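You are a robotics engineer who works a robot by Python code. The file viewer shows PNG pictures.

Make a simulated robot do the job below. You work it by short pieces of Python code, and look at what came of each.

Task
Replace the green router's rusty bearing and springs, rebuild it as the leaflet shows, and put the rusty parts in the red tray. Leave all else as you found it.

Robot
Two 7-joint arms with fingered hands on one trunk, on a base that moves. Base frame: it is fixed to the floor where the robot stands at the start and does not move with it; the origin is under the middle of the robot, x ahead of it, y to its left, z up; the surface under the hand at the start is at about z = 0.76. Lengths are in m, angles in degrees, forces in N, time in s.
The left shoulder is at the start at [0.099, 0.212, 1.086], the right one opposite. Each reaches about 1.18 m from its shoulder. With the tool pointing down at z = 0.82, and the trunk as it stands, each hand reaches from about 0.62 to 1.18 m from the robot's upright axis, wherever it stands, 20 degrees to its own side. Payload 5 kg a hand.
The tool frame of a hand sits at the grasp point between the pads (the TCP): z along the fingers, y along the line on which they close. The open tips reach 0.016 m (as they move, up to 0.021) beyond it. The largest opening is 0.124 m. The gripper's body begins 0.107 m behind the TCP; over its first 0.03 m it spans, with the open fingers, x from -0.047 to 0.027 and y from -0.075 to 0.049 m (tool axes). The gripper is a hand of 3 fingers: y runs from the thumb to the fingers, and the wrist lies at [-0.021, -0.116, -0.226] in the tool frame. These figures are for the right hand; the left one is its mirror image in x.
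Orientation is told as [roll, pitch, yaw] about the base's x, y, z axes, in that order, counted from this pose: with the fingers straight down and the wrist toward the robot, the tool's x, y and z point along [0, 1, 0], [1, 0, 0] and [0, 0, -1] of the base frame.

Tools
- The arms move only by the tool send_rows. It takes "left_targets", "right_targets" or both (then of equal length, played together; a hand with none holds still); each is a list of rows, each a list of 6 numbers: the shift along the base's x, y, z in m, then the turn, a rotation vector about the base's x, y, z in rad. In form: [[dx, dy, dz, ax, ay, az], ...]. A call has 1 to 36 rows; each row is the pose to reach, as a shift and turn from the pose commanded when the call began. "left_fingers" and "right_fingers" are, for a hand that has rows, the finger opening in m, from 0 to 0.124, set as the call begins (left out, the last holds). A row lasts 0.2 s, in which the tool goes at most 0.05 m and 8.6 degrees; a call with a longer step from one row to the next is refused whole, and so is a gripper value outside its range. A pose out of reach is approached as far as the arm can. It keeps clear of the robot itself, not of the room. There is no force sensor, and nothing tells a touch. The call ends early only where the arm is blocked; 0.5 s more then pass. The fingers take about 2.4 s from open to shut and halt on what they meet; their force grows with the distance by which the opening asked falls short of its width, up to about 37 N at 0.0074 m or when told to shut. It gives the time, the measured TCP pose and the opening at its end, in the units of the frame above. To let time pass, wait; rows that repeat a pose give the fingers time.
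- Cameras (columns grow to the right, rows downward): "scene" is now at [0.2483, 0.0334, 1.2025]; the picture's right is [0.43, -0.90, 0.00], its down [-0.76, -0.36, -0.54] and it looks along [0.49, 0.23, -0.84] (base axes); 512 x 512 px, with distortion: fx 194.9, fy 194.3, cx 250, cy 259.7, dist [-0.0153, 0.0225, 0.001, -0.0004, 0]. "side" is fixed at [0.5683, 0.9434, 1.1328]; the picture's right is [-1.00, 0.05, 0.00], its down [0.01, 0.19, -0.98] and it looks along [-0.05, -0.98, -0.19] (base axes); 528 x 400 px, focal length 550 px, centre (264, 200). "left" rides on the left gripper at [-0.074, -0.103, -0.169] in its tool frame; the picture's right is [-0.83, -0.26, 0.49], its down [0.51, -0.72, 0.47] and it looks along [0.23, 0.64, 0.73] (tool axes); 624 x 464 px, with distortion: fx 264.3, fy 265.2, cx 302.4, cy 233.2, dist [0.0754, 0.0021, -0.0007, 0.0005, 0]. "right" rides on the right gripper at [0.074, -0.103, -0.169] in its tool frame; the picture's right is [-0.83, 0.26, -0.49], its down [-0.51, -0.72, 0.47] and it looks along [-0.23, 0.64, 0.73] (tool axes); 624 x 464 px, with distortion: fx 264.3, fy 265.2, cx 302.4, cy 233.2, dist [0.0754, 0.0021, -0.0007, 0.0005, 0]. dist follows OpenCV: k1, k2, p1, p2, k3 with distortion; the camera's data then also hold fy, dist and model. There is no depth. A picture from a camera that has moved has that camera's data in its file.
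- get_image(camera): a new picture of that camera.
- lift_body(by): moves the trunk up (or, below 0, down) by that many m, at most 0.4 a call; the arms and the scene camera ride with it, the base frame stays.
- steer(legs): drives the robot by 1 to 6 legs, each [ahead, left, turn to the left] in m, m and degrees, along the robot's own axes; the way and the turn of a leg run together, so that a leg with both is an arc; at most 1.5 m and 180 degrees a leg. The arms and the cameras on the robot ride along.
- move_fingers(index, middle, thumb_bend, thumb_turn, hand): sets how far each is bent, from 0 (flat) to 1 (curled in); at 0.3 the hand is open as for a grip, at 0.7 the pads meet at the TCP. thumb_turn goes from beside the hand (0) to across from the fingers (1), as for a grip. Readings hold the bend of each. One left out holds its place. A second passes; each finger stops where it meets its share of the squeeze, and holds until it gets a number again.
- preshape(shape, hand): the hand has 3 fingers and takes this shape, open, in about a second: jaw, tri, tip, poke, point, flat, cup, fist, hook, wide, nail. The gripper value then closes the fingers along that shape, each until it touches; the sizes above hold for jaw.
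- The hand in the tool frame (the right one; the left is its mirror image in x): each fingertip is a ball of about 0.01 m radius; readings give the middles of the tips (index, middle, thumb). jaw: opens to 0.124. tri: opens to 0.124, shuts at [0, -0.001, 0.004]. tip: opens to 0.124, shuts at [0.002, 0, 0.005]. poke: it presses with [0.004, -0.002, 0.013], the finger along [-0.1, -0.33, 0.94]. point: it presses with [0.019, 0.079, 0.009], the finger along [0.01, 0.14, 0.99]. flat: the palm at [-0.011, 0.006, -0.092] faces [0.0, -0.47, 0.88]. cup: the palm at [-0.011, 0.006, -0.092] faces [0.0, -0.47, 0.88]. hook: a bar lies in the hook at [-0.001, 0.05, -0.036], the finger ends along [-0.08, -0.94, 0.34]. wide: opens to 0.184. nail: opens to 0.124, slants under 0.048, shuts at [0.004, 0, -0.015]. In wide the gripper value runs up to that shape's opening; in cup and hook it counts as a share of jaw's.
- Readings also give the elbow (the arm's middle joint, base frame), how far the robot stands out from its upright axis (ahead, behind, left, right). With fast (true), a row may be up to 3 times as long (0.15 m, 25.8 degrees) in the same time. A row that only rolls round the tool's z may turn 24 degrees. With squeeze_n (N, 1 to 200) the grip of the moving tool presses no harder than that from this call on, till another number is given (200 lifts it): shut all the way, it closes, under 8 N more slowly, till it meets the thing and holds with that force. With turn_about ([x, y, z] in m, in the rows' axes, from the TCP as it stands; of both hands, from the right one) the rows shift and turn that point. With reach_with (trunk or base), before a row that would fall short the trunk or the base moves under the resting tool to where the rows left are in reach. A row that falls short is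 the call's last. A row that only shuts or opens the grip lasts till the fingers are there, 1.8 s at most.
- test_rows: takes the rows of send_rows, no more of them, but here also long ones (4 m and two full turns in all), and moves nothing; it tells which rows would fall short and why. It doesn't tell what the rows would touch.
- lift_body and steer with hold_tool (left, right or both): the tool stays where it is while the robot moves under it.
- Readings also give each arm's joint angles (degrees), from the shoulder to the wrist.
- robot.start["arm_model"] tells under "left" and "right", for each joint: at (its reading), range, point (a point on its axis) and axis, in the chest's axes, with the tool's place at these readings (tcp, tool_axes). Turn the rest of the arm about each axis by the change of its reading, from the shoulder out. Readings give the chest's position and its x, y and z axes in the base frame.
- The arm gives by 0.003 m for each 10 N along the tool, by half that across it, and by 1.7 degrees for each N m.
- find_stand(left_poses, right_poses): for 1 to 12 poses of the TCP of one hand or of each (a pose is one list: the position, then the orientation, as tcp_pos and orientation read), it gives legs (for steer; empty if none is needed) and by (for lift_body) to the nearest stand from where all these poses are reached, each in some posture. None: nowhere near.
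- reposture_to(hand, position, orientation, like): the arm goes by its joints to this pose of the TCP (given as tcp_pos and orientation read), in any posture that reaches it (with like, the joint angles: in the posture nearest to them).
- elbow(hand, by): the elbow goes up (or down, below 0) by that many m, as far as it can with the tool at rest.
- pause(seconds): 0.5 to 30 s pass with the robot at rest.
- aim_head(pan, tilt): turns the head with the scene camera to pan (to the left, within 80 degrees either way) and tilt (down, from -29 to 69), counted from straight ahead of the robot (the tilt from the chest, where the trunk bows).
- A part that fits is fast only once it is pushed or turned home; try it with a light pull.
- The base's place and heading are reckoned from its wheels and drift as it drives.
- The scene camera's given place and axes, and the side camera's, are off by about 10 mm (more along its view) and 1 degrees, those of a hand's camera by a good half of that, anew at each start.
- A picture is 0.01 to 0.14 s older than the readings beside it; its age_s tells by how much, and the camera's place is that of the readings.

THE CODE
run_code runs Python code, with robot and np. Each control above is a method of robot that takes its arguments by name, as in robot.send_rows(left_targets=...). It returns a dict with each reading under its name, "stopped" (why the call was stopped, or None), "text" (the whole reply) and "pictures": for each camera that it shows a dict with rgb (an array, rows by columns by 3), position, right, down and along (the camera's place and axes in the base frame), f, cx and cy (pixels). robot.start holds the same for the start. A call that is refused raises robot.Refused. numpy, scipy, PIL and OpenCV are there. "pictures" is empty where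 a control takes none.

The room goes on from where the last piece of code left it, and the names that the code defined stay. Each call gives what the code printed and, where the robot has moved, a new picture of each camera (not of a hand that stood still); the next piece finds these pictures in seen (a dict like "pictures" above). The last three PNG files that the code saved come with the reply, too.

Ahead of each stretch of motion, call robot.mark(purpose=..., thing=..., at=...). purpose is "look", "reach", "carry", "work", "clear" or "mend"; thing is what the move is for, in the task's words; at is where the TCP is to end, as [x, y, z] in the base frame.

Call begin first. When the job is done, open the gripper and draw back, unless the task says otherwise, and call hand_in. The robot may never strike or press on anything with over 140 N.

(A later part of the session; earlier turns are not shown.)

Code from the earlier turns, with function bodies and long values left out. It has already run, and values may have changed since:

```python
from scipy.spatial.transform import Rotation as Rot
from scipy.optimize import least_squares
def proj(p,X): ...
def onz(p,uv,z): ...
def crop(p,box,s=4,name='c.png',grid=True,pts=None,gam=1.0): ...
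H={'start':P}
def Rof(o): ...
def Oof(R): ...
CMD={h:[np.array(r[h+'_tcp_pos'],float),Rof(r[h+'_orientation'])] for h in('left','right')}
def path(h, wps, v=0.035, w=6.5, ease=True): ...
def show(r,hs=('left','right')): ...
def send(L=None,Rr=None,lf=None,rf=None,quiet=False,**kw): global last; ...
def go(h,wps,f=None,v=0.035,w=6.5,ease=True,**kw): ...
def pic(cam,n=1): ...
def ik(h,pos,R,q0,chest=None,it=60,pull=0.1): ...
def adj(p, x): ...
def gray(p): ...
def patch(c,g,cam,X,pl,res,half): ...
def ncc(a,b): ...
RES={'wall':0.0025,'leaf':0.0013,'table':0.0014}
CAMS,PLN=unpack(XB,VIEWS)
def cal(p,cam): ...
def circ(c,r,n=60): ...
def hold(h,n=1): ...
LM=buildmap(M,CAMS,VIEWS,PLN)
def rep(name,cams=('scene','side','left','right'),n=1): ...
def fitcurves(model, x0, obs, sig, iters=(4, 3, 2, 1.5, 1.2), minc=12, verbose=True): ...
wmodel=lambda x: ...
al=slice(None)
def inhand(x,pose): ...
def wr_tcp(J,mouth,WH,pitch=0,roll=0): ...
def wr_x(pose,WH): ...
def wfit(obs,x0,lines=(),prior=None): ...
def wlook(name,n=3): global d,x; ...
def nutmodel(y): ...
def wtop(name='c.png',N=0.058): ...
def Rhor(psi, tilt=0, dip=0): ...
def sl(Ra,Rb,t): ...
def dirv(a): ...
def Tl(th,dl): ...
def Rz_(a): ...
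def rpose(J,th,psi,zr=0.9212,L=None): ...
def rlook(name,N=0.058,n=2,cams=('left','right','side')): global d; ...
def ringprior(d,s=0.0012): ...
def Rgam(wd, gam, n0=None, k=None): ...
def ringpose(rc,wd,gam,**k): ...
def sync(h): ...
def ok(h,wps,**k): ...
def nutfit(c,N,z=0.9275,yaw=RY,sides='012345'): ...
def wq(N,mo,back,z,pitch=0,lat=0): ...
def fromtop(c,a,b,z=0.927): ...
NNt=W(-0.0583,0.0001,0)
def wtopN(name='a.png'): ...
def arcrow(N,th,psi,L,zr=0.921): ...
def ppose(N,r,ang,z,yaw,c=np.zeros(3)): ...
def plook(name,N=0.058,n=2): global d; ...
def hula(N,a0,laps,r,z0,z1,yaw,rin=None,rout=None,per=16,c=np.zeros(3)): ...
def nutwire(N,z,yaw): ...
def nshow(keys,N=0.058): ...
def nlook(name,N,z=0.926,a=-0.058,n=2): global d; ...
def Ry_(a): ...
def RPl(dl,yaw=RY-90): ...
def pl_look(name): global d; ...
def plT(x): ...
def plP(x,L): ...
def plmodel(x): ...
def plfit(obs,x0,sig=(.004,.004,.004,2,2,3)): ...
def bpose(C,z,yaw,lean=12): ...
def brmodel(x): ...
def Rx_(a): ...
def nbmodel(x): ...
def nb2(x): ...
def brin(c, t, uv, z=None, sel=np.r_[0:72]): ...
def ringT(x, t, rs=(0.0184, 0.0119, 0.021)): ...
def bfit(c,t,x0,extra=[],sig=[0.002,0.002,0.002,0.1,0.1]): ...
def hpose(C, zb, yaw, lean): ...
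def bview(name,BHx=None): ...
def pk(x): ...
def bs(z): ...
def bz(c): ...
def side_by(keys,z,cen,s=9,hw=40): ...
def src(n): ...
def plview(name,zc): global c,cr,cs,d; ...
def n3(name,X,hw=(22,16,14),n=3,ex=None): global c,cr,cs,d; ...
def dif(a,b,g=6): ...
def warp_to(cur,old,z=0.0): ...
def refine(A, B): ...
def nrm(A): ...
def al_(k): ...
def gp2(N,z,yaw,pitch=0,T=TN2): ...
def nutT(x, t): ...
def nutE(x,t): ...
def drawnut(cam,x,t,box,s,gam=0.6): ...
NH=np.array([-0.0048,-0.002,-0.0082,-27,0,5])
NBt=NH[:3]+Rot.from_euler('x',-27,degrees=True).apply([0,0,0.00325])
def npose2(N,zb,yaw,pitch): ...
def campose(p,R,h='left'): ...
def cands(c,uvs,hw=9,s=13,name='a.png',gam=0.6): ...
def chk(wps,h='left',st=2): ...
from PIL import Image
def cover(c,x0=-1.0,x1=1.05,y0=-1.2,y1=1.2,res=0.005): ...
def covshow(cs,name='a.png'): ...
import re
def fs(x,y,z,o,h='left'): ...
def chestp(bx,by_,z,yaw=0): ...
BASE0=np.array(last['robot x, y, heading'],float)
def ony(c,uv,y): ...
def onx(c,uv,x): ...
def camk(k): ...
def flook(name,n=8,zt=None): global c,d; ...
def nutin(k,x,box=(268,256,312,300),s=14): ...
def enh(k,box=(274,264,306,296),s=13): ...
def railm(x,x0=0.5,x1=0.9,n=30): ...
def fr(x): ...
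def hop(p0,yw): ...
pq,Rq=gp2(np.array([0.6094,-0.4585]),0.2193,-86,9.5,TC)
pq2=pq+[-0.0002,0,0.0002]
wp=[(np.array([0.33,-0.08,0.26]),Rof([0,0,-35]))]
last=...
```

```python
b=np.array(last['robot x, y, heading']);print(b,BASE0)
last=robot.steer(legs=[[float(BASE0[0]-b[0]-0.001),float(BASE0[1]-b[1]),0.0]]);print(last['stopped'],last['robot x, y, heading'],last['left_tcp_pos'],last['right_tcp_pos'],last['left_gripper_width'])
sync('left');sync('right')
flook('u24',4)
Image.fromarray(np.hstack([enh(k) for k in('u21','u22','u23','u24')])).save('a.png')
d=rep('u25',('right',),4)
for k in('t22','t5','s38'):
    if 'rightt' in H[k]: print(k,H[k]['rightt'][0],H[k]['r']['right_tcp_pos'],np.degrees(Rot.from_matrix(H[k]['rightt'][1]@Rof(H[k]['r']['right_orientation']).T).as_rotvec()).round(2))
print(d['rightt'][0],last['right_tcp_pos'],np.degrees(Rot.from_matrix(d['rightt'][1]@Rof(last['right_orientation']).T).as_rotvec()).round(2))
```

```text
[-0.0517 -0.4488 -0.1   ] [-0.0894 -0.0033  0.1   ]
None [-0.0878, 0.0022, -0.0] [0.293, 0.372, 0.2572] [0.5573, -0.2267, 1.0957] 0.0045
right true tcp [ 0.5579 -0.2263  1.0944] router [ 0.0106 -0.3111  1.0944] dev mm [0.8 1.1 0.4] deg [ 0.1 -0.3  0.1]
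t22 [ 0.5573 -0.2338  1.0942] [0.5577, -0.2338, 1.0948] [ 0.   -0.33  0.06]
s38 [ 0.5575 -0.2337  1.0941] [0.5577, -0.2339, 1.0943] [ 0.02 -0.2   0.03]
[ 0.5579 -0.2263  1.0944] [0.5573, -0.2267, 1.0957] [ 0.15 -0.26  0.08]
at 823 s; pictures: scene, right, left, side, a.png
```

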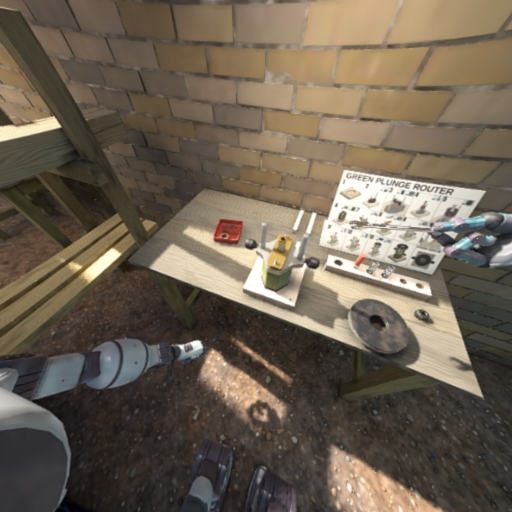

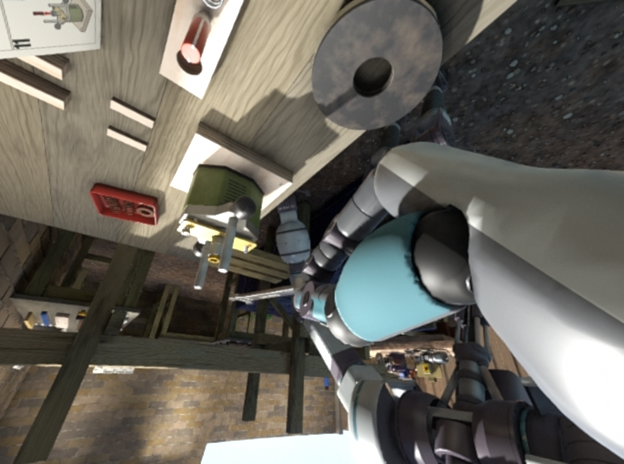

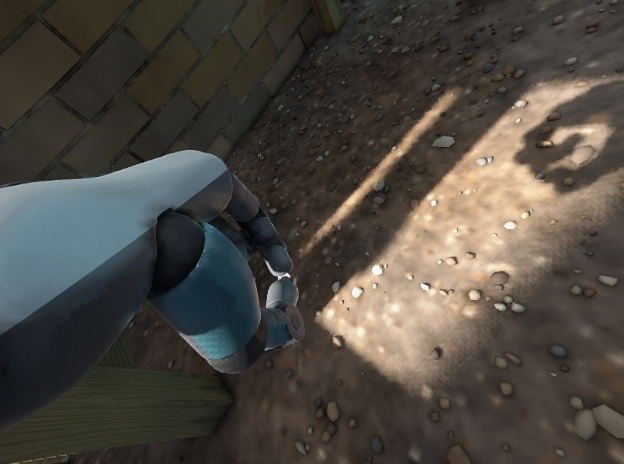

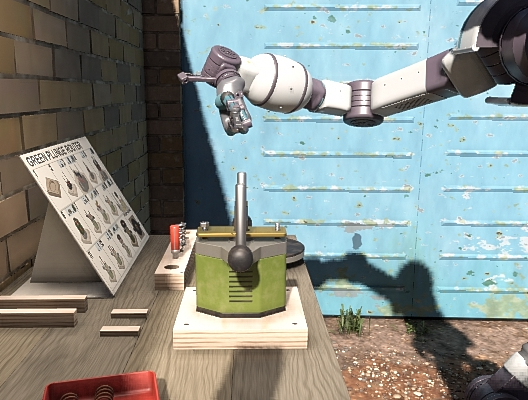

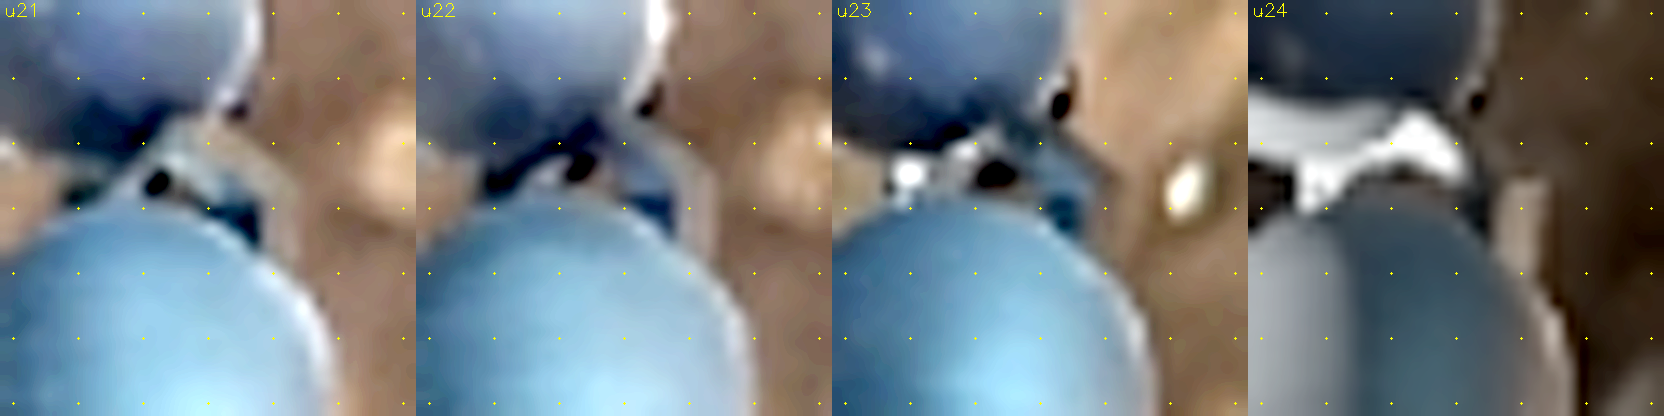

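```python
def reg2(p,cam,sp=0.006,sr=0.01):
    c0=cal(p,cam);g=gray(p);O=[]
    for k,X,a in LM:
        b=patch(c0,g,cam,X,PLN[k],RES[k],18+10)
        if b is None: continue
        o=ncc(a,b)
        if o and o[0]>0.8: O.append((X,proj(c0,X+RES[k]*(o[1][0]*PLN[k][1]+o[1][1]*PLN[k][2]))[0],{'wall':0.4,'leaf':0.2,'table':0.4}[k]))
    X=np.array([o[0] for o in O]);uv=np.array([o[1] for o in O]);s=np.array([o[2] for o in O])[:,None]
    sig=np.array([sp]*3+[sr]*3)
    sol=least_squares(lambda x:np.r_[((proj(adj(c0,x),X)-uv)/s).ravel()*0.6,x/sig],np.zeros(6),x_scale=sig,loss='soft_l1')
    c=adj(c0,sol.x);print(cam,len(O),np.median(np.linalg.norm(proj(c,X)-uv,axis=1)).round(2),((c['position']-c0['position'])*1e3).round(1),np.degrees(Rot.from_matrix(c['R'].T@c0['R']).as_rotvec()).round(2));return c
reg2(H['u25']['right'],'right');reg2(H['u1c']['right'],'right');reg2(pic('scene',4),'scene');reg2(H['u1c']['scene'],'scene')
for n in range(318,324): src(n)
```

```text
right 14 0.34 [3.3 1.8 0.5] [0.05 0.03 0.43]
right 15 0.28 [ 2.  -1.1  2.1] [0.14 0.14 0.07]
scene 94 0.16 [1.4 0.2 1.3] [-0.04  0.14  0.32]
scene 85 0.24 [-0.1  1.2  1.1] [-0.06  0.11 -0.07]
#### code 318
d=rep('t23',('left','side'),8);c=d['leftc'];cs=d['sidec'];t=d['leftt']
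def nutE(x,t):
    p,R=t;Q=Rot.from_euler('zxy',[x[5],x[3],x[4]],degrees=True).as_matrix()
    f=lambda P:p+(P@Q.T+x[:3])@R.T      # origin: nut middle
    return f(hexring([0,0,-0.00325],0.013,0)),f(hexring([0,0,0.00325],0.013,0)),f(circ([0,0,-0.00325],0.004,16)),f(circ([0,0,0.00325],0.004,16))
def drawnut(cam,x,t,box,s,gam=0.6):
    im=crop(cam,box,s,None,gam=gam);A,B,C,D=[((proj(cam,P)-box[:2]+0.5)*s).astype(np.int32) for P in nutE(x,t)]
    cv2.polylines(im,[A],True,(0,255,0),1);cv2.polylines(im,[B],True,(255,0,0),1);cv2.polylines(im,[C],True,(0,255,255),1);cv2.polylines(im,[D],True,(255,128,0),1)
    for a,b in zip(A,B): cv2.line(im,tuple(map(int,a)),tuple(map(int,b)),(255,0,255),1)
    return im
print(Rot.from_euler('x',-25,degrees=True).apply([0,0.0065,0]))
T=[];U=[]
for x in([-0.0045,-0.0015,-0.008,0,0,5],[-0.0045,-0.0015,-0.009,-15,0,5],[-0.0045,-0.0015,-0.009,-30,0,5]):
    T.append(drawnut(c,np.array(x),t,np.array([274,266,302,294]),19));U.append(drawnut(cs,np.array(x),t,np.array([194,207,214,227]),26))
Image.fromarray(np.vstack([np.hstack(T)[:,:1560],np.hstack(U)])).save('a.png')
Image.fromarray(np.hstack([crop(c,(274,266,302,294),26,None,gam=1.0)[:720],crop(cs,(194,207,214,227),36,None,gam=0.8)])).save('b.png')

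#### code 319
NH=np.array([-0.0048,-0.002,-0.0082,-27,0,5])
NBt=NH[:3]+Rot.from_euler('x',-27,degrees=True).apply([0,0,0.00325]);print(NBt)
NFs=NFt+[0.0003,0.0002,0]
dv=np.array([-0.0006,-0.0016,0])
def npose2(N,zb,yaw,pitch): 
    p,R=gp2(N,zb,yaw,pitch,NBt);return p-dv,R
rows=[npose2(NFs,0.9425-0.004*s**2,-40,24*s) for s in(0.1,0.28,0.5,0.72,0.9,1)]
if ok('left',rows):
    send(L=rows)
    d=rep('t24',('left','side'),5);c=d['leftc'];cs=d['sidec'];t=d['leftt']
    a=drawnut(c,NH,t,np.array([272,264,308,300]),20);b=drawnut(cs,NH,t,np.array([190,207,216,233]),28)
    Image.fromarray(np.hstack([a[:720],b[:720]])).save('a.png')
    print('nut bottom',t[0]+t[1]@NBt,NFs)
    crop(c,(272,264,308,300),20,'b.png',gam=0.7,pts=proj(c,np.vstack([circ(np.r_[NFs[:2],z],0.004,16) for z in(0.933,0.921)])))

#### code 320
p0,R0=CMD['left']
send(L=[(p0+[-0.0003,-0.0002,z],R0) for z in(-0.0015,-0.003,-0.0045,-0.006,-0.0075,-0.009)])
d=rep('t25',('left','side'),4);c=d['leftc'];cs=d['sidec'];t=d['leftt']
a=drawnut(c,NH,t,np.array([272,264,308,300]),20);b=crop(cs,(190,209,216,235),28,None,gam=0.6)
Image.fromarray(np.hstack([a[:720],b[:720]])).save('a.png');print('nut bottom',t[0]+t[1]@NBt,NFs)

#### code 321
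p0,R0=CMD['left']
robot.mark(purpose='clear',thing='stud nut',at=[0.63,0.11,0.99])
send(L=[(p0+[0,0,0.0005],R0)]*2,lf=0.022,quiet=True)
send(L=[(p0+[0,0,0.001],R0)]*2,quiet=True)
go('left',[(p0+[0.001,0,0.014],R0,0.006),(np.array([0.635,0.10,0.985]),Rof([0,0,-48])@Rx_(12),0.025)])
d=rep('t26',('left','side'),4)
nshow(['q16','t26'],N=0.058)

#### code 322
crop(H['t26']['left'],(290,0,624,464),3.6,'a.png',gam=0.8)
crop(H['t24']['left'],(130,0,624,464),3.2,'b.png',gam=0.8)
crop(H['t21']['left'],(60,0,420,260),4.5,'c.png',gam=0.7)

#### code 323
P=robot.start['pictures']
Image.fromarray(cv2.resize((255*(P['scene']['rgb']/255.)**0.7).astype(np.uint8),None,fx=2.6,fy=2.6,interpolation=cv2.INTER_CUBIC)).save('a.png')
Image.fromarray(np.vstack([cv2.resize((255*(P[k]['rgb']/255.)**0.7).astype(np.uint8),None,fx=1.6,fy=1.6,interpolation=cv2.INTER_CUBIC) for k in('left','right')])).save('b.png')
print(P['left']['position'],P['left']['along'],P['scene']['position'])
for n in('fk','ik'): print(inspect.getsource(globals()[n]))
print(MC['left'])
at 823 s; pictures: none, as the robot has not moved
```

```python
def lmobs(p,cam,sr=10):
    c0=cal(p,cam);g=gray(p);O=[]
    for k,X,a in LM:
        b=patch(c0,g,cam,X,PLN[k],RES[k],18+sr)
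        if b is None: continue
        o=ncc(a,b)
        if o and o[0]>0.8: O.append((X,proj(c0,X+RES[k]*(o[1][0]*PLN[k][1]+o[1][1]*PLN[k][2]))[0],{'wall':0.4,'leaf':0.2,'table':0.4}[k]))
    return c0,np.array([o[0] for o in O]),np.array([o[1] for o in O]),np.array([o[2] for o in O])[:,None]
PIV=np.array([0.555,0.085,0])
def drift(pics):
    D=[lmobs(p,cam) for p,cam in pics];sig=np.array([.0008]*3+[.0015]*3)
    def f(x):
        Rz=Rot.from_euler('z',x[2]).as_matrix();o=[]
        for i,(c0,X,uv,s) in enumerate(D):
            y=x[3+6*i:9+6*i];Xo=(X-PIV-np.r_[x[:2],0])@Rz+PIV
            o+=[((proj(adj(c0,y),Xo)-uv)/s).ravel()*0.6,y/sig]
        return np.concatenate(o)
    sol=least_squares(f,np.zeros(3+6*len(D)),x_scale=0.001,loss='soft_l1');print([len(q[1]) for q in D],'drift mm',(sol.x[:2]*1e3).round(2),'deg',np.degrees(sol.x[2]).round(3));return sol.x[:3]
x_old=drift([(H['u1c']['scene'],'scene'),(H['u1c']['right'],'right'),(H['t26']['left'],'left')])
last=robot.aim_head(pan=-8,tilt=42)
sc2=pic('scene',4)
x_new=drift([(sc2,'scene'),(H['u25']['right'],'right')])
reg2(sc2,'scene')
```

```text
[85, 15, 41] drift mm [-0.08  0.22] deg -0.058
[80, 14] drift mm [-0.14  1.88] deg 0.354
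scene 80 0.34 [1.  0.5 0.8] [-0.05  0.09  0.29]
at 824 s; pictures: scene, side
```

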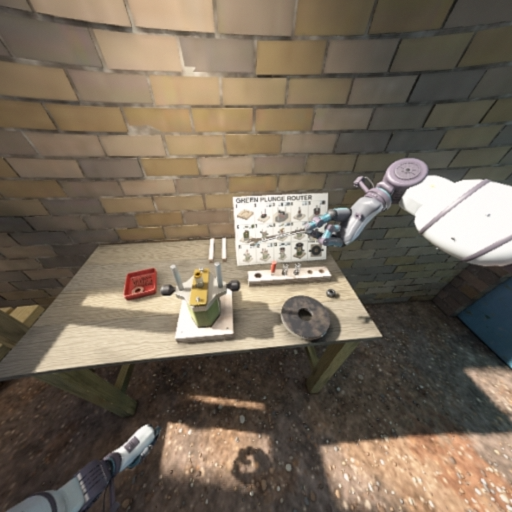

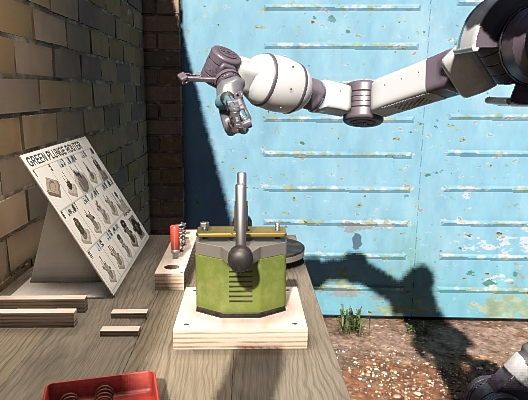

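```python
DRIFT=np.array([-0.0001,0.00175,np.radians(0.38)])
def Rd_(): return Rot.from_euler('z',DRIFT[2]).as_matrix()
def o2t(p): return PIV+np.r_[DRIFT[:2],0]+(np.array(p,float)-PIV)@Rd_().T
def convpic(g):
    g=dict(g);g['position']=o2t(g['position'])
    for k in('right','down','along'): g[k]=Rd_()@np.array(g[k],float)
    return g
def conv(r):
    if r.get('_conv'): return r
    r=dict(r);r['_conv']=True
    for k in('left_tcp_pos','right_tcp_pos','left_elbow','right_elbow','chest position'):
        if k in r: r[k]=o2t(r[k]).round(4).tolist()
    for k in('left_orientation','right_orientation'):
        if k in r: r[k]=np.round(Oof(Rd_()@Rof(r[k])),2).tolist()
    if 'chest axes' in r: r['chest axes']=(np.array(r['chest axes'])@Rd_().T).round(4).tolist()
    return r
def pic(cam,n=1):
    ims=[]
    for i in range(n):
        g=robot.get_image(camera=cam)['pictures'][cam];ims.append(g['rgb'].astype(np.float32))
    g=convpic(g);g['rgb']=np.clip(np.mean(ims,0)+.5,0,255).astype(np.uint8);return g
def rows_of(h,poses):
    p0,R0_=CMD[h];Q=Rd_()
    return [[float(x) for x in np.r_[(p-p0)@Q,Rot.from_matrix(R@R0_.T).as_rotvec()@Q]] for p,R in poses]
def send(L=None,Rr=None,lf=None,rf=None,quiet=False,**kw):
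    global last
    n=max(len(L or []),len(Rr or []))
    seq={}
    if L: seq['left']=list(L)+[L[-1]]*(n-len(L))
    if Rr: seq['right']=list(Rr)+[Rr[-1]]*(n-len(Rr))
    for i in range(0,n,36):
        a=dict(kw)
        for h in seq: a[h+'_targets']=rows_of(h,seq[h][i:i+36])
        if i==0:
            if lf is not None: a['left_fingers']=float(lf)
            if rf is not None: a['right_fingers']=float(rf)
        r=conv(robot.send_rows(**a));last=r
        if r['stopped']:
            print('STOPPED',r['text'])
            for h in seq: CMD[h]=[np.array(r[h+'_tcp_pos'],float),Rof(r[h+'_orientation'])]
            return r
        for h in seq:
            q=seq[h][i:i+36][-1];CMD[h]=[q[0].copy(),q[1].copy()]
    if not quiet: show(r,tuple(seq))
    return r
def sync(h):
    global last
    last=conv(last)
    t=robot.test_rows(**{h+'_targets':[[0,0,0,0,0,0]]})['text']
    T=o2t(np.array(eval(re.search(r'base frame\): (\[\[.*\]\])',t).group(1))));R=Rof(last[h+'_orientation'])
    CMD[h]=[(T-np.array(last[h+'_fingertips'])@R.T).mean(0),R];return CMD[h][0]
print(sync('left'),sync('right'),last['left_tcp_pos'],last['right_tcp_pos'],last['left_gripper_width'])
NNs=NNt+[0.0006,0.0004,0]
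dv=np.zeros(3)
pg,Rg=npose2(NNs,0.941,-102,24);print(pg)
wp=[(np.array([0.27,0.44,0.58]),Rof([0,0,-30])),(np.array([0.30,0.40,0.85]),Rof([0,0,-48])),(np.array([0.42,0.24,0.945]),Rof([0,0,-78])@Rx_(12)),(pg+[-0.012,0.02,0.016],Rof([0,0,-98])@Rx_(22)),(pg,Rg,0.01)]
chk(wp,st=3);print(ok('left',wp))
```

```text
[0.2905 0.372  0.2571] [ 0.559  -0.2257  1.094 ] [0.2911, 0.372, 0.2573] [0.5595, -0.2251, 1.0955] 0.0042
[0.5031 0.0877 0.9359]
[0.29 0.38 0.28] 0.0 68 elbow [0.   0.55 0.89] wrist [0.2  0.46 0.5 ]
[0.28 0.41 0.43] 0.0 48 elbow [-0.05  0.63  0.99] wrist [0.19 0.49 0.65]
[0.27 0.44 0.59] 0.0 27 elbow [-0.06  0.68  1.15] wrist [0.18 0.52 0.82]
[0.29 0.41 0.76] 0.0 13 elbow [-0.15  0.67  1.18] wrist [0.22 0.51 0.99]
[0.34 0.34 0.89] 0.0 8 elbow [-0.05  0.69  1.19] wrist [0.31 0.43 1.12]
[0.44 0.21 0.95] 0.0 16 elbow [0.21 0.62 1.33] wrist [0.45 0.27 1.19]
[0.49 0.1  0.95] 0.0 7 elbow [0.35 0.5  1.35] wrist [0.52 0.12 1.2 ]
[0.5  0.09 0.94] 0.0 5 elbow [0.36 0.48 1.34] wrist [0.53 0.1  1.19]
True
at 824 s; pictures: scene, side
```

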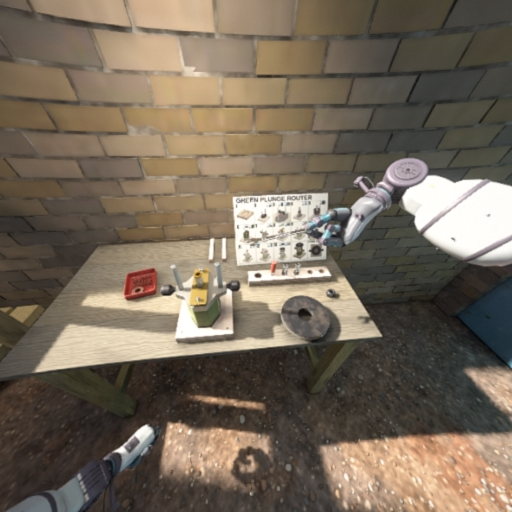

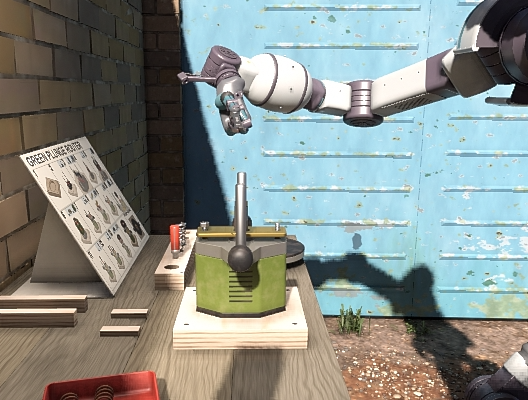

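```python
for yw_ in(-85,-95,-102):
    q=np.array(last['left_joint angles'])
    pg,Rg=npose2(NNs,0.941,yw_,24)
    wp=[(np.array([0.29,0.42,0.58]),Rof([0,0,-30])),(np.array([0.32,0.38,0.85]),Rof([0,0,-45])),(np.array([0.42,0.24,0.945]),Rof([0,0,yw_+20])@Rx_(12)),(pg+[-0.012,0.02,0.016],Rof([0,0,yw_+3])@Rx_(22)),(pg,Rg,0.01)]
    for p,R in path('left',wp,v=0.06,w=10): q,e,m,pts=ik('left',p,R,q,it=30)
    print(yw_,q.round(),round(m))
yw_=-90;pg,Rg=npose2(NNs,0.941,yw_,24)
wp=[(np.array([0.29,0.42,0.58]),Rof([0,0,-30])),(np.array([0.32,0.38,0.85]),Rof([0,0,-45])),(np.array([0.42,0.24,0.945]),Rof([0,0,yw_+20])@Rx_(12)),(pg+[-0.012,0.02,0.016],Rof([0,0,yw_+3])@Rx_(22)),(pg,Rg,0.01)]
robot.mark(purpose='carry',thing='stud nut',at=[float(v) for v in npose2(NNs,0.93,yw_,24)[0]])
if ok('left',wp):
    go('left',wp,v=0.042,w=6)
    d=rep('v0',('left','side','right'),5);c=d['leftc'];cs=d['sidec'];t=d['leftt']
    reg2(d['left'],'left')
    m=proj(cs,np.r_[NNs[:2],0.938])[0].round().astype(int)
    a=drawnut(c,NH,t,np.array([272,264,308,300]),20);b=drawnut(cs,NH,t,np.array([m[0]-13,m[1]-13,m[0]+13,m[1]+13]),28)
    Image.fromarray(np.hstack([a[:720],b[:720]])).save('a.png')
    print('nut bottom',t[0]+t[1]@NBt,NNs)
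    crop(c,(272,264,308,300),20,'b.png',gam=0.7,pts=proj(c,np.vstack([circ(np.r_[NNs[:2],z],0.004,16) for z in(0.933,0.921)])))
```

```text
-85 [-44. 141.  63. 116. 100. -58. -15.] 6
-95 [-44. 142.  64. 115. 102. -59. -26.] 5
-102 [-45. 142.  64. 115. 104. -60. -33.] 5
t 831.4 stopped None
left [0.5006, 0.0896, 0.9354] [0.1, 23.8, -89.82] w 0.0042 err mm [-2.2  0.8 -0.5] deg [-0.2 -0.1  0.1] 
   tips [[-0.0068, 0.0124, -0.0134], [0.0129, -0.0031, -0.071], [-0.0032, -0.0137, -0.0172]] q [-43.1, 141.5, 62.9, 115.7, 101.6, -57.7, -20.0]
left true tcp [0.5004 0.0878 0.9329] router [-0.0553  0.0013  0.9329] dev mm [-2.4 -1.  -3. ] deg [-0.3 -0.3  0.3]
right true tcp [ 0.5593 -0.2256  1.0947] router [ 0.0121 -0.3104  1.0947] dev mm [0.3 0.1 0.7] deg [ 0.  -0.2 -0.1]
left 3 0.04 [0.9 1.  1.9] [ 0.07 -0.18 -0.01]
nut bottom [0.4956 0.0861 0.938 ] [0.498  0.0871 0.    ]
at 831 s; pictures: scene, left, side, a.png, b.png
```

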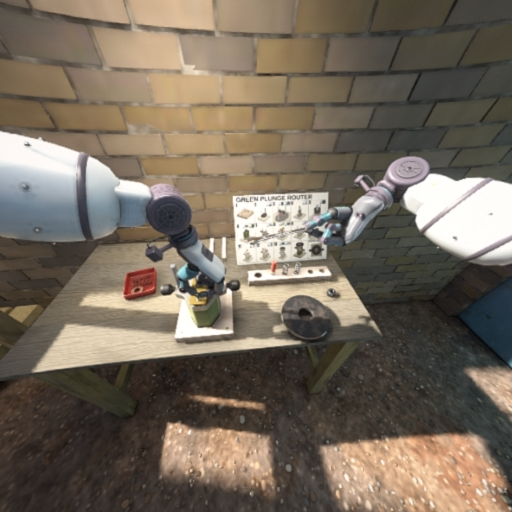

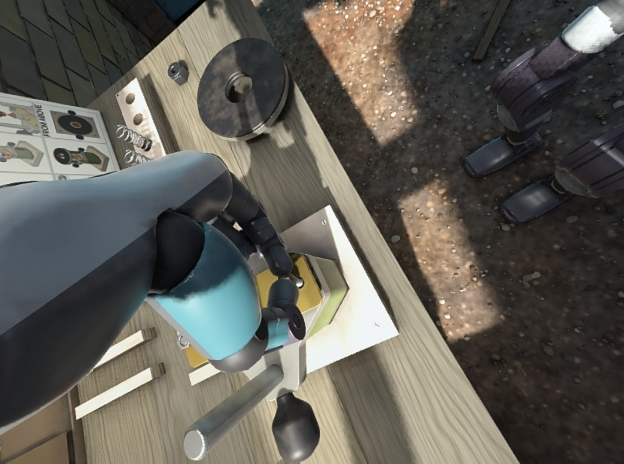

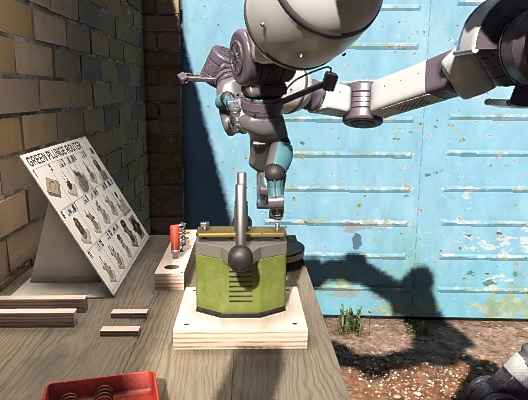

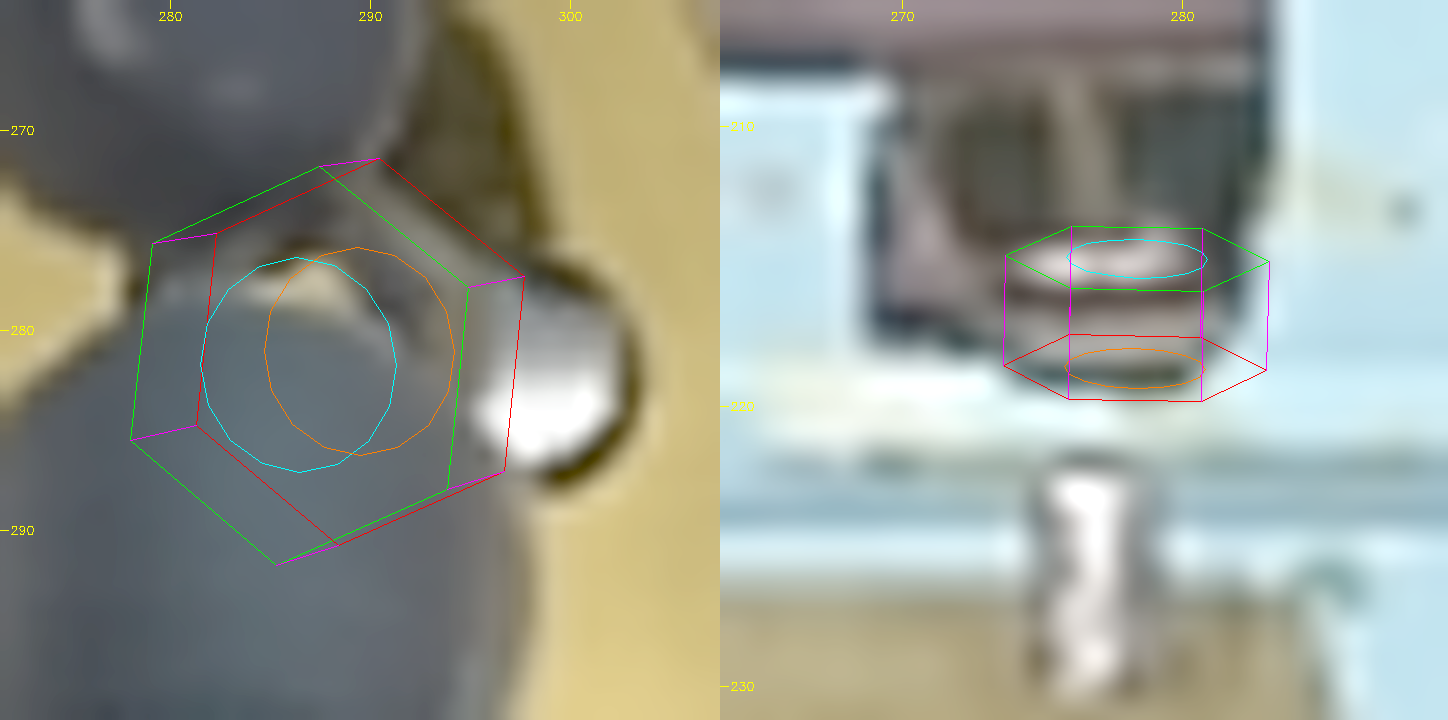

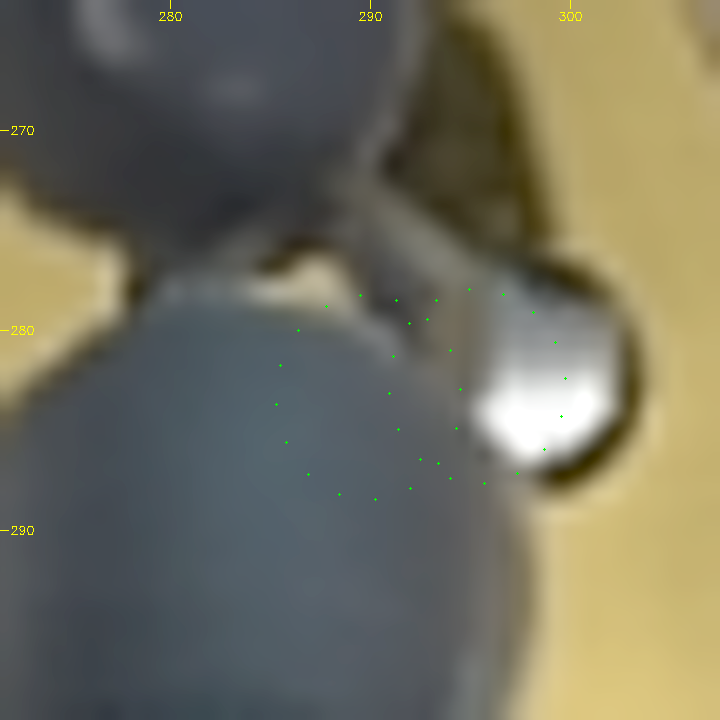

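```python
ym=fitcurves(lambda y:{'r':circ(np.r_[y[:2],0.9206],0.0045,40)},onz(c,np.array([[298.2,282.3]]),0.9206)[0][:2],[(c,'r',al)],[.0006,.0006],iters=(1.2,1.0),minc=40);print('stud (ring fit)',ym,onz(c,np.array([[298.2,282.3]]),0.9206))
T=[];U=[]
for x in([-0.0036,-0.0016,-0.0085,-27,0,5],[-0.0036,-0.0016,-0.0085,-20,0,5],[-0.0036,-0.0012,-0.0092,-27,0,5]):
    x=np.array(x);T.append(drawnut(c,x,t,np.array([274,266,306,294]),17,gam=0.45));U.append(drawnut(cs,x,t,np.array([268,208,288,228]),27))
    print((t[0]+t[1]@(x[:3]+Rot.from_euler('x',x[3],degrees=True).apply([0,0,0.00325]))))
Image.fromarray(np.vstack([np.hstack(T)[:,:1620],np.hstack(U)])).save('a.png')
crop(c,(274,266,308,294),36,'b.png',gam=0.4,pts=proj(c,circ(np.r_[ym,0.9206],0.0045,24)))
```

```text
fit n [23] med px 0.29
stud (ring fit) [0.4955 0.0866] [[0.4957 0.0878 0.9206]]
[0.4968 0.0857 0.9381]
[0.4968 0.0861 0.9381]
[0.4968 0.085  0.9386]
at 831 s; pictures: a.png, b.png
```

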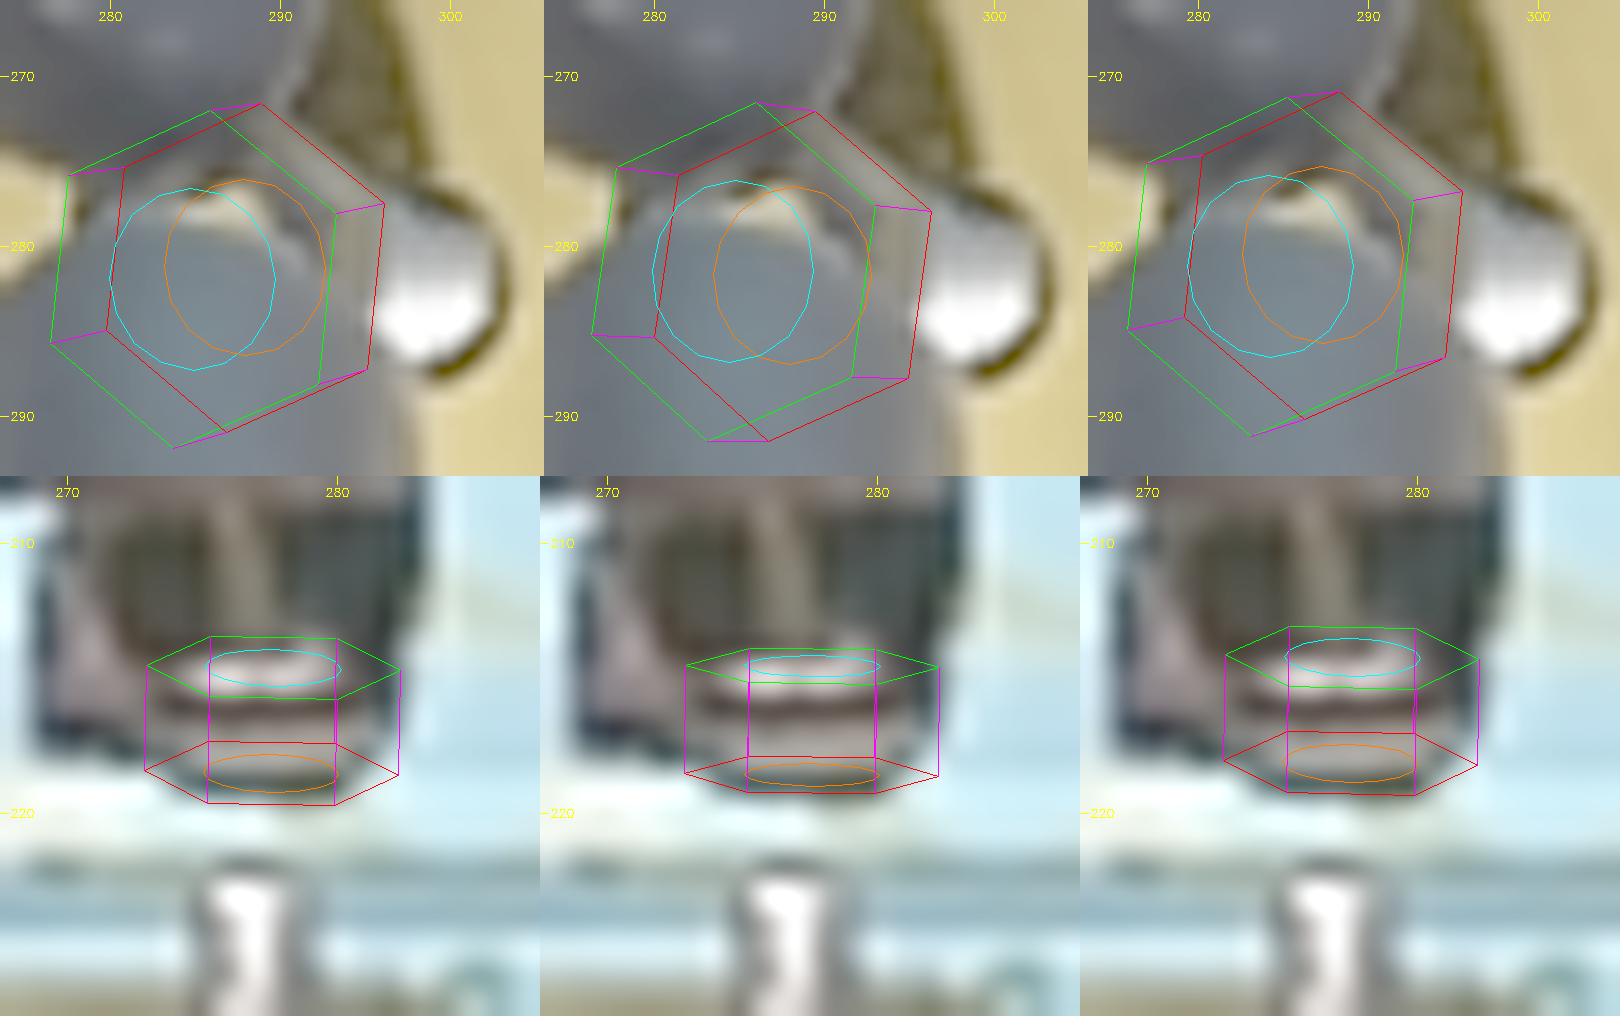

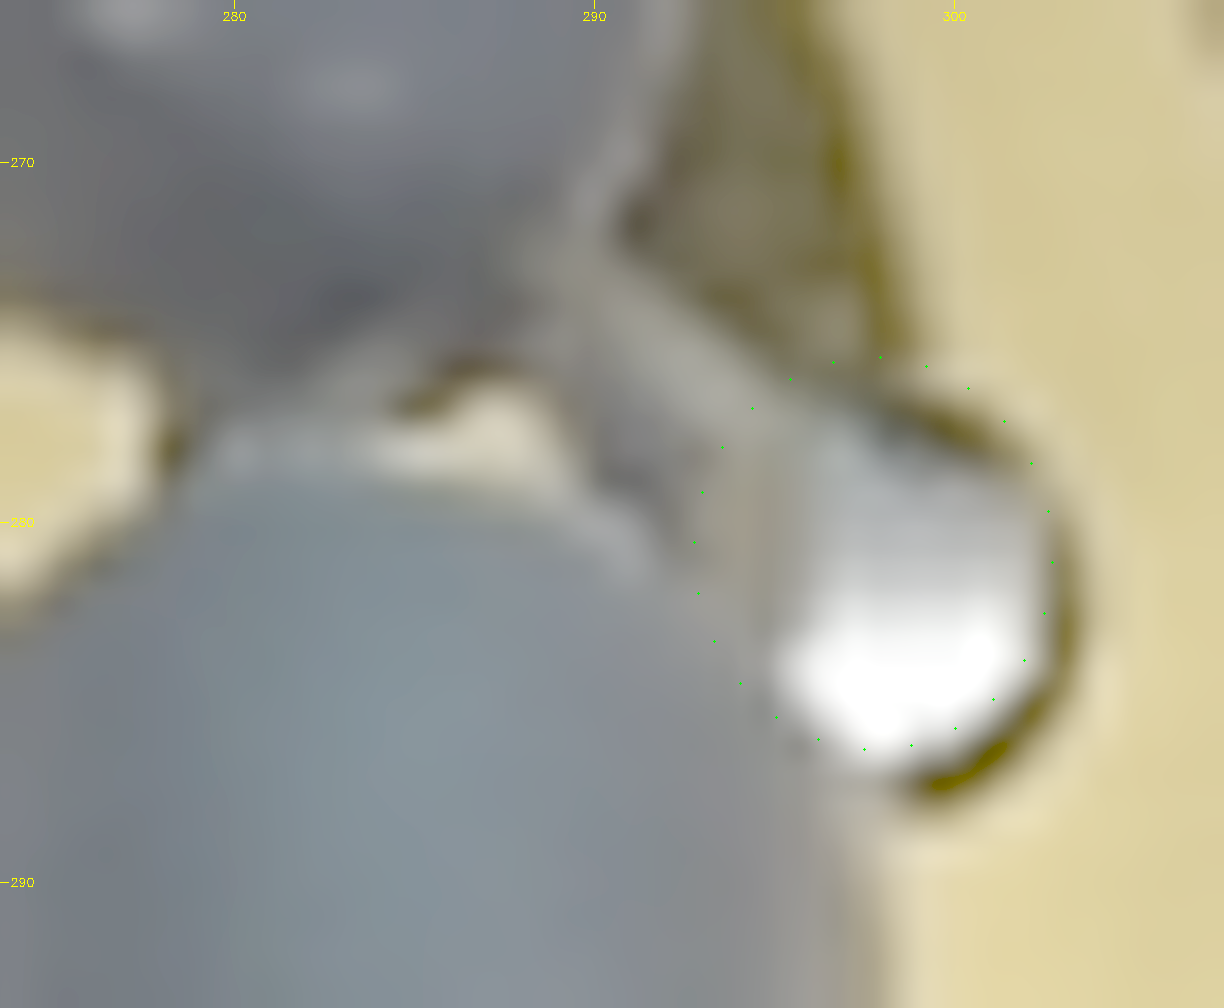

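```python
NH2=np.array([-0.0036,-0.0016,-0.0085,-25,0,5]);NB2=NH2[:3]+Rot.from_euler('x',-25,degrees=True).apply([0,0,0.00325])
p0,R0=CMD['left']
send(L=[(p0+np.array([0.0006,0.0018,0])*s+[0,0,z],R0) for s,z in((0.5,-0.001),(1,-0.0025),(1,-0.004),(1,-0.005))])
def vlook(name):
    global d,c,cs,t
    d=rep(name,('left','side'),6);c=d['leftc'];cs=d['sidec'];t=d['leftt']
    a=drawnut(c,NH2,t,np.array([274,266,308,296]),22,gam=0.45);b=crop(cs,(264,206,292,234),23,None,gam=0.6)
    Image.fromarray(np.hstack([a[:640],b[:640]])).save('a.png');print('nut bottom',t[0]+t[1]@NB2,NNs)
    nb=t[0]+t[1]@NB2
    crop(c,(274,266,308,296),30,'b.png',gam=0.45,pts=proj(c,np.vstack([circ(np.r_[nb[:2],0.921+t[0][2]-last['left_tcp_pos'][2]],0.004,24)])))
vlook('v1')
```

```text
t 832.3 stopped None
left [0.5029, 0.0899, 0.931] [0.1, 23.8, -89.82] w 0.0042 err mm [-0.5 -0.7  0.1] deg [-0.2 -0.1  0.1] 
   tips [[-0.0068, 0.0124, -0.0134], [0.0129, -0.0031, -0.071], [-0.0032, -0.0137, -0.0172]] q [-43.3, 141.3, 62.6, 115.5, 101.4, -57.4, -20.3]
left true tcp [0.5029 0.0907 0.9304] router [-0.053   0.0042  0.9304] dev mm [-0.5  0.1 -0.6] deg [-0.2 -0.2  0.2]
nut bottom [0.4993 0.0886 0.9355] [0.498  0.0871 0.    ]
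at 832 s; pictures: scene, left, side, a.png, b.png
```

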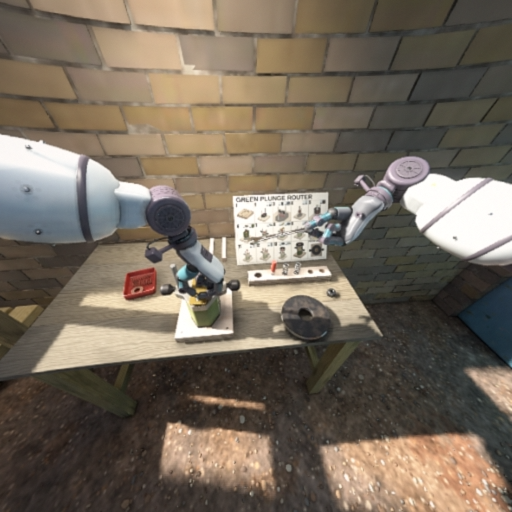

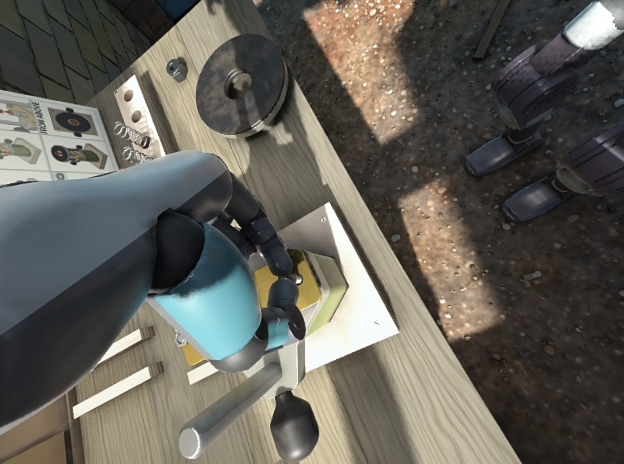

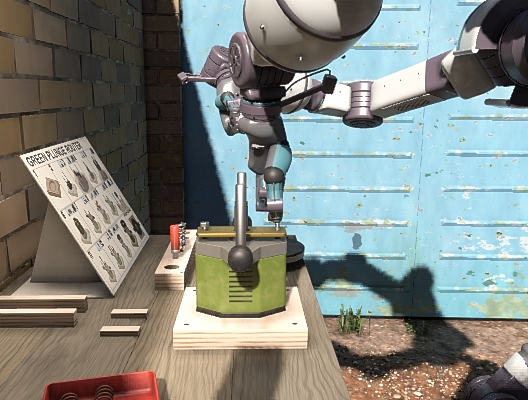

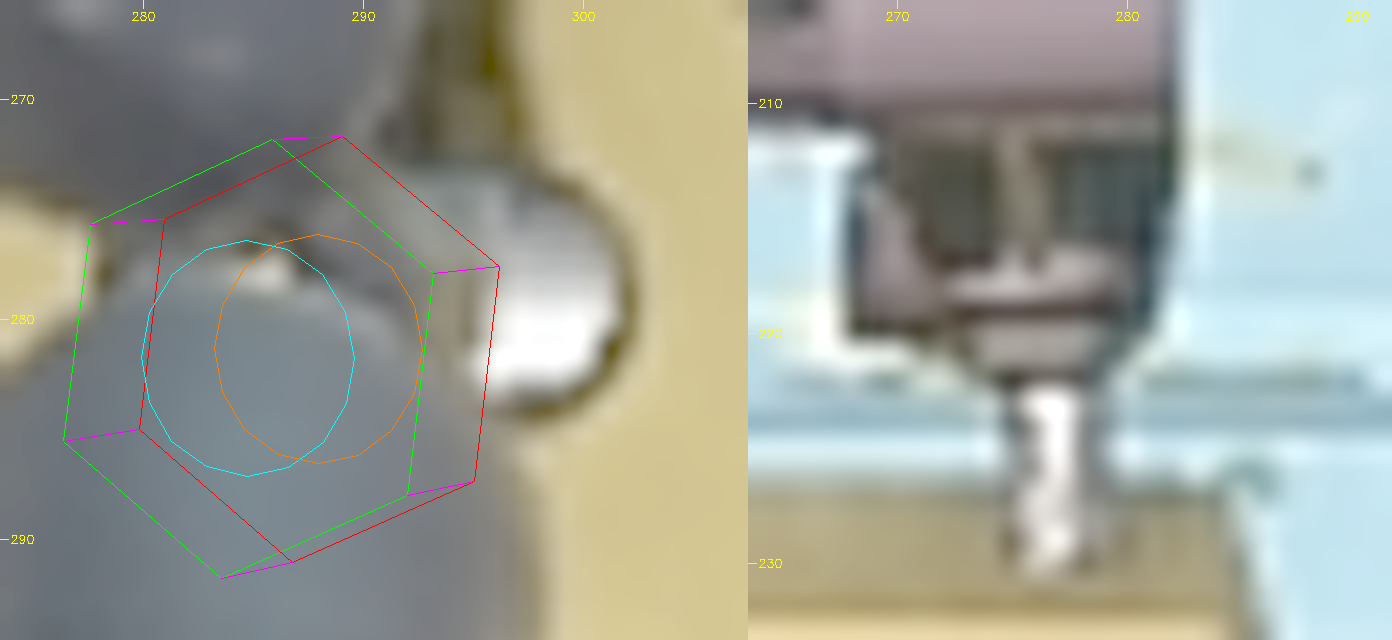

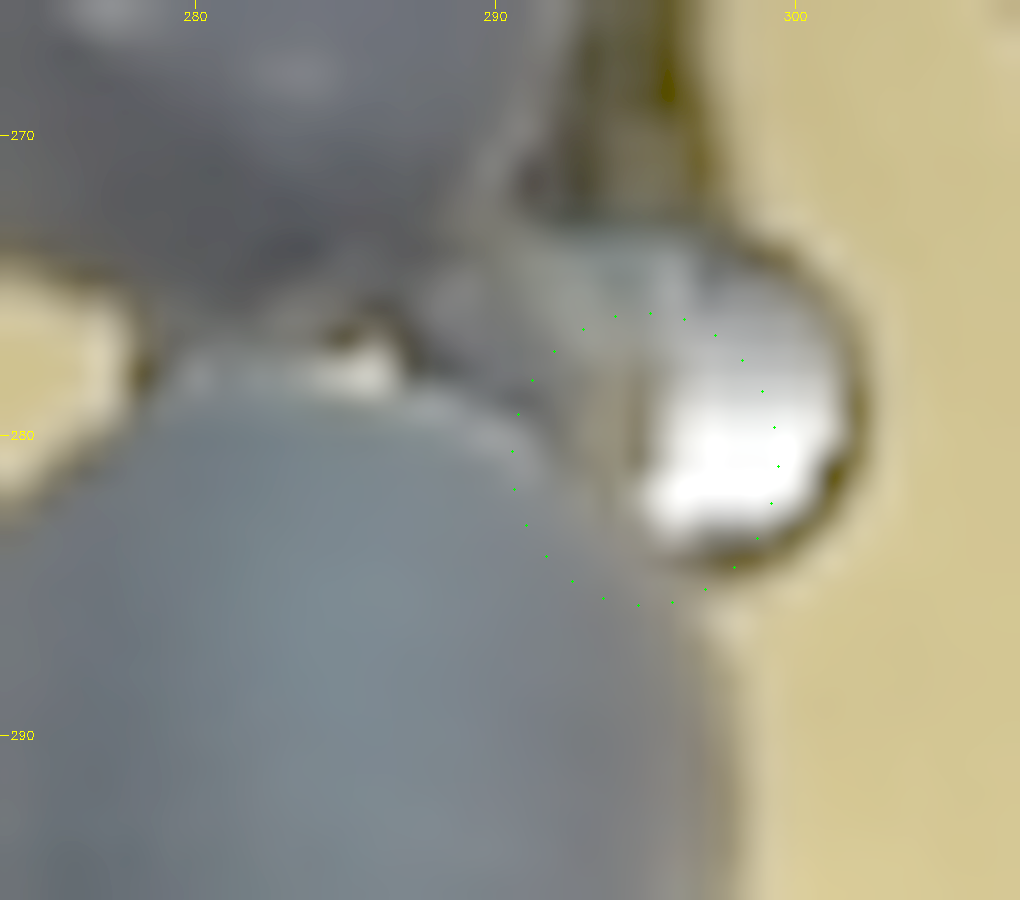

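```python
nb=t[0]+t[1]@NB2;print(onz(c,np.array([[297.1,279.0]]),0.9205)[0]-nb)
p0,R0=CMD['left']
send(L=[(p0+np.array([-0.0012,-0.0017,0])*s+[0,0,z],R0) for s,z in((0.7,0),(1,-0.0005),(1,-0.0012))])
vlook('v2')
```

```text
[-0.0024 -0.0004 -0.015 ]
t 833.2 stopped None
left [0.5023, 0.0892, 0.9295] [0.1, 23.8, -89.82] w 0.0042 err mm [ 0.1  0.3 -0.2] deg [-0.2 -0.1  0.1] 
   tips [[-0.0068, 0.0124, -0.0134], [0.0129, -0.0031, -0.071], [-0.0032, -0.0137, -0.0172]] q [-43.4, 141.6, 62.5, 115.6, 101.2, -57.2, -20.0]
left true tcp [0.5015 0.0893 0.9291] router [-0.0543  0.0028  0.9291] dev mm [-0.7  0.4 -0.6] deg [-0.2 -0.3  0.2]
nut bottom [0.4979 0.0872 0.9343] [0.498  0.0871 0.    ]
at 833 s; pictures: scene, side, a.png, b.png
```

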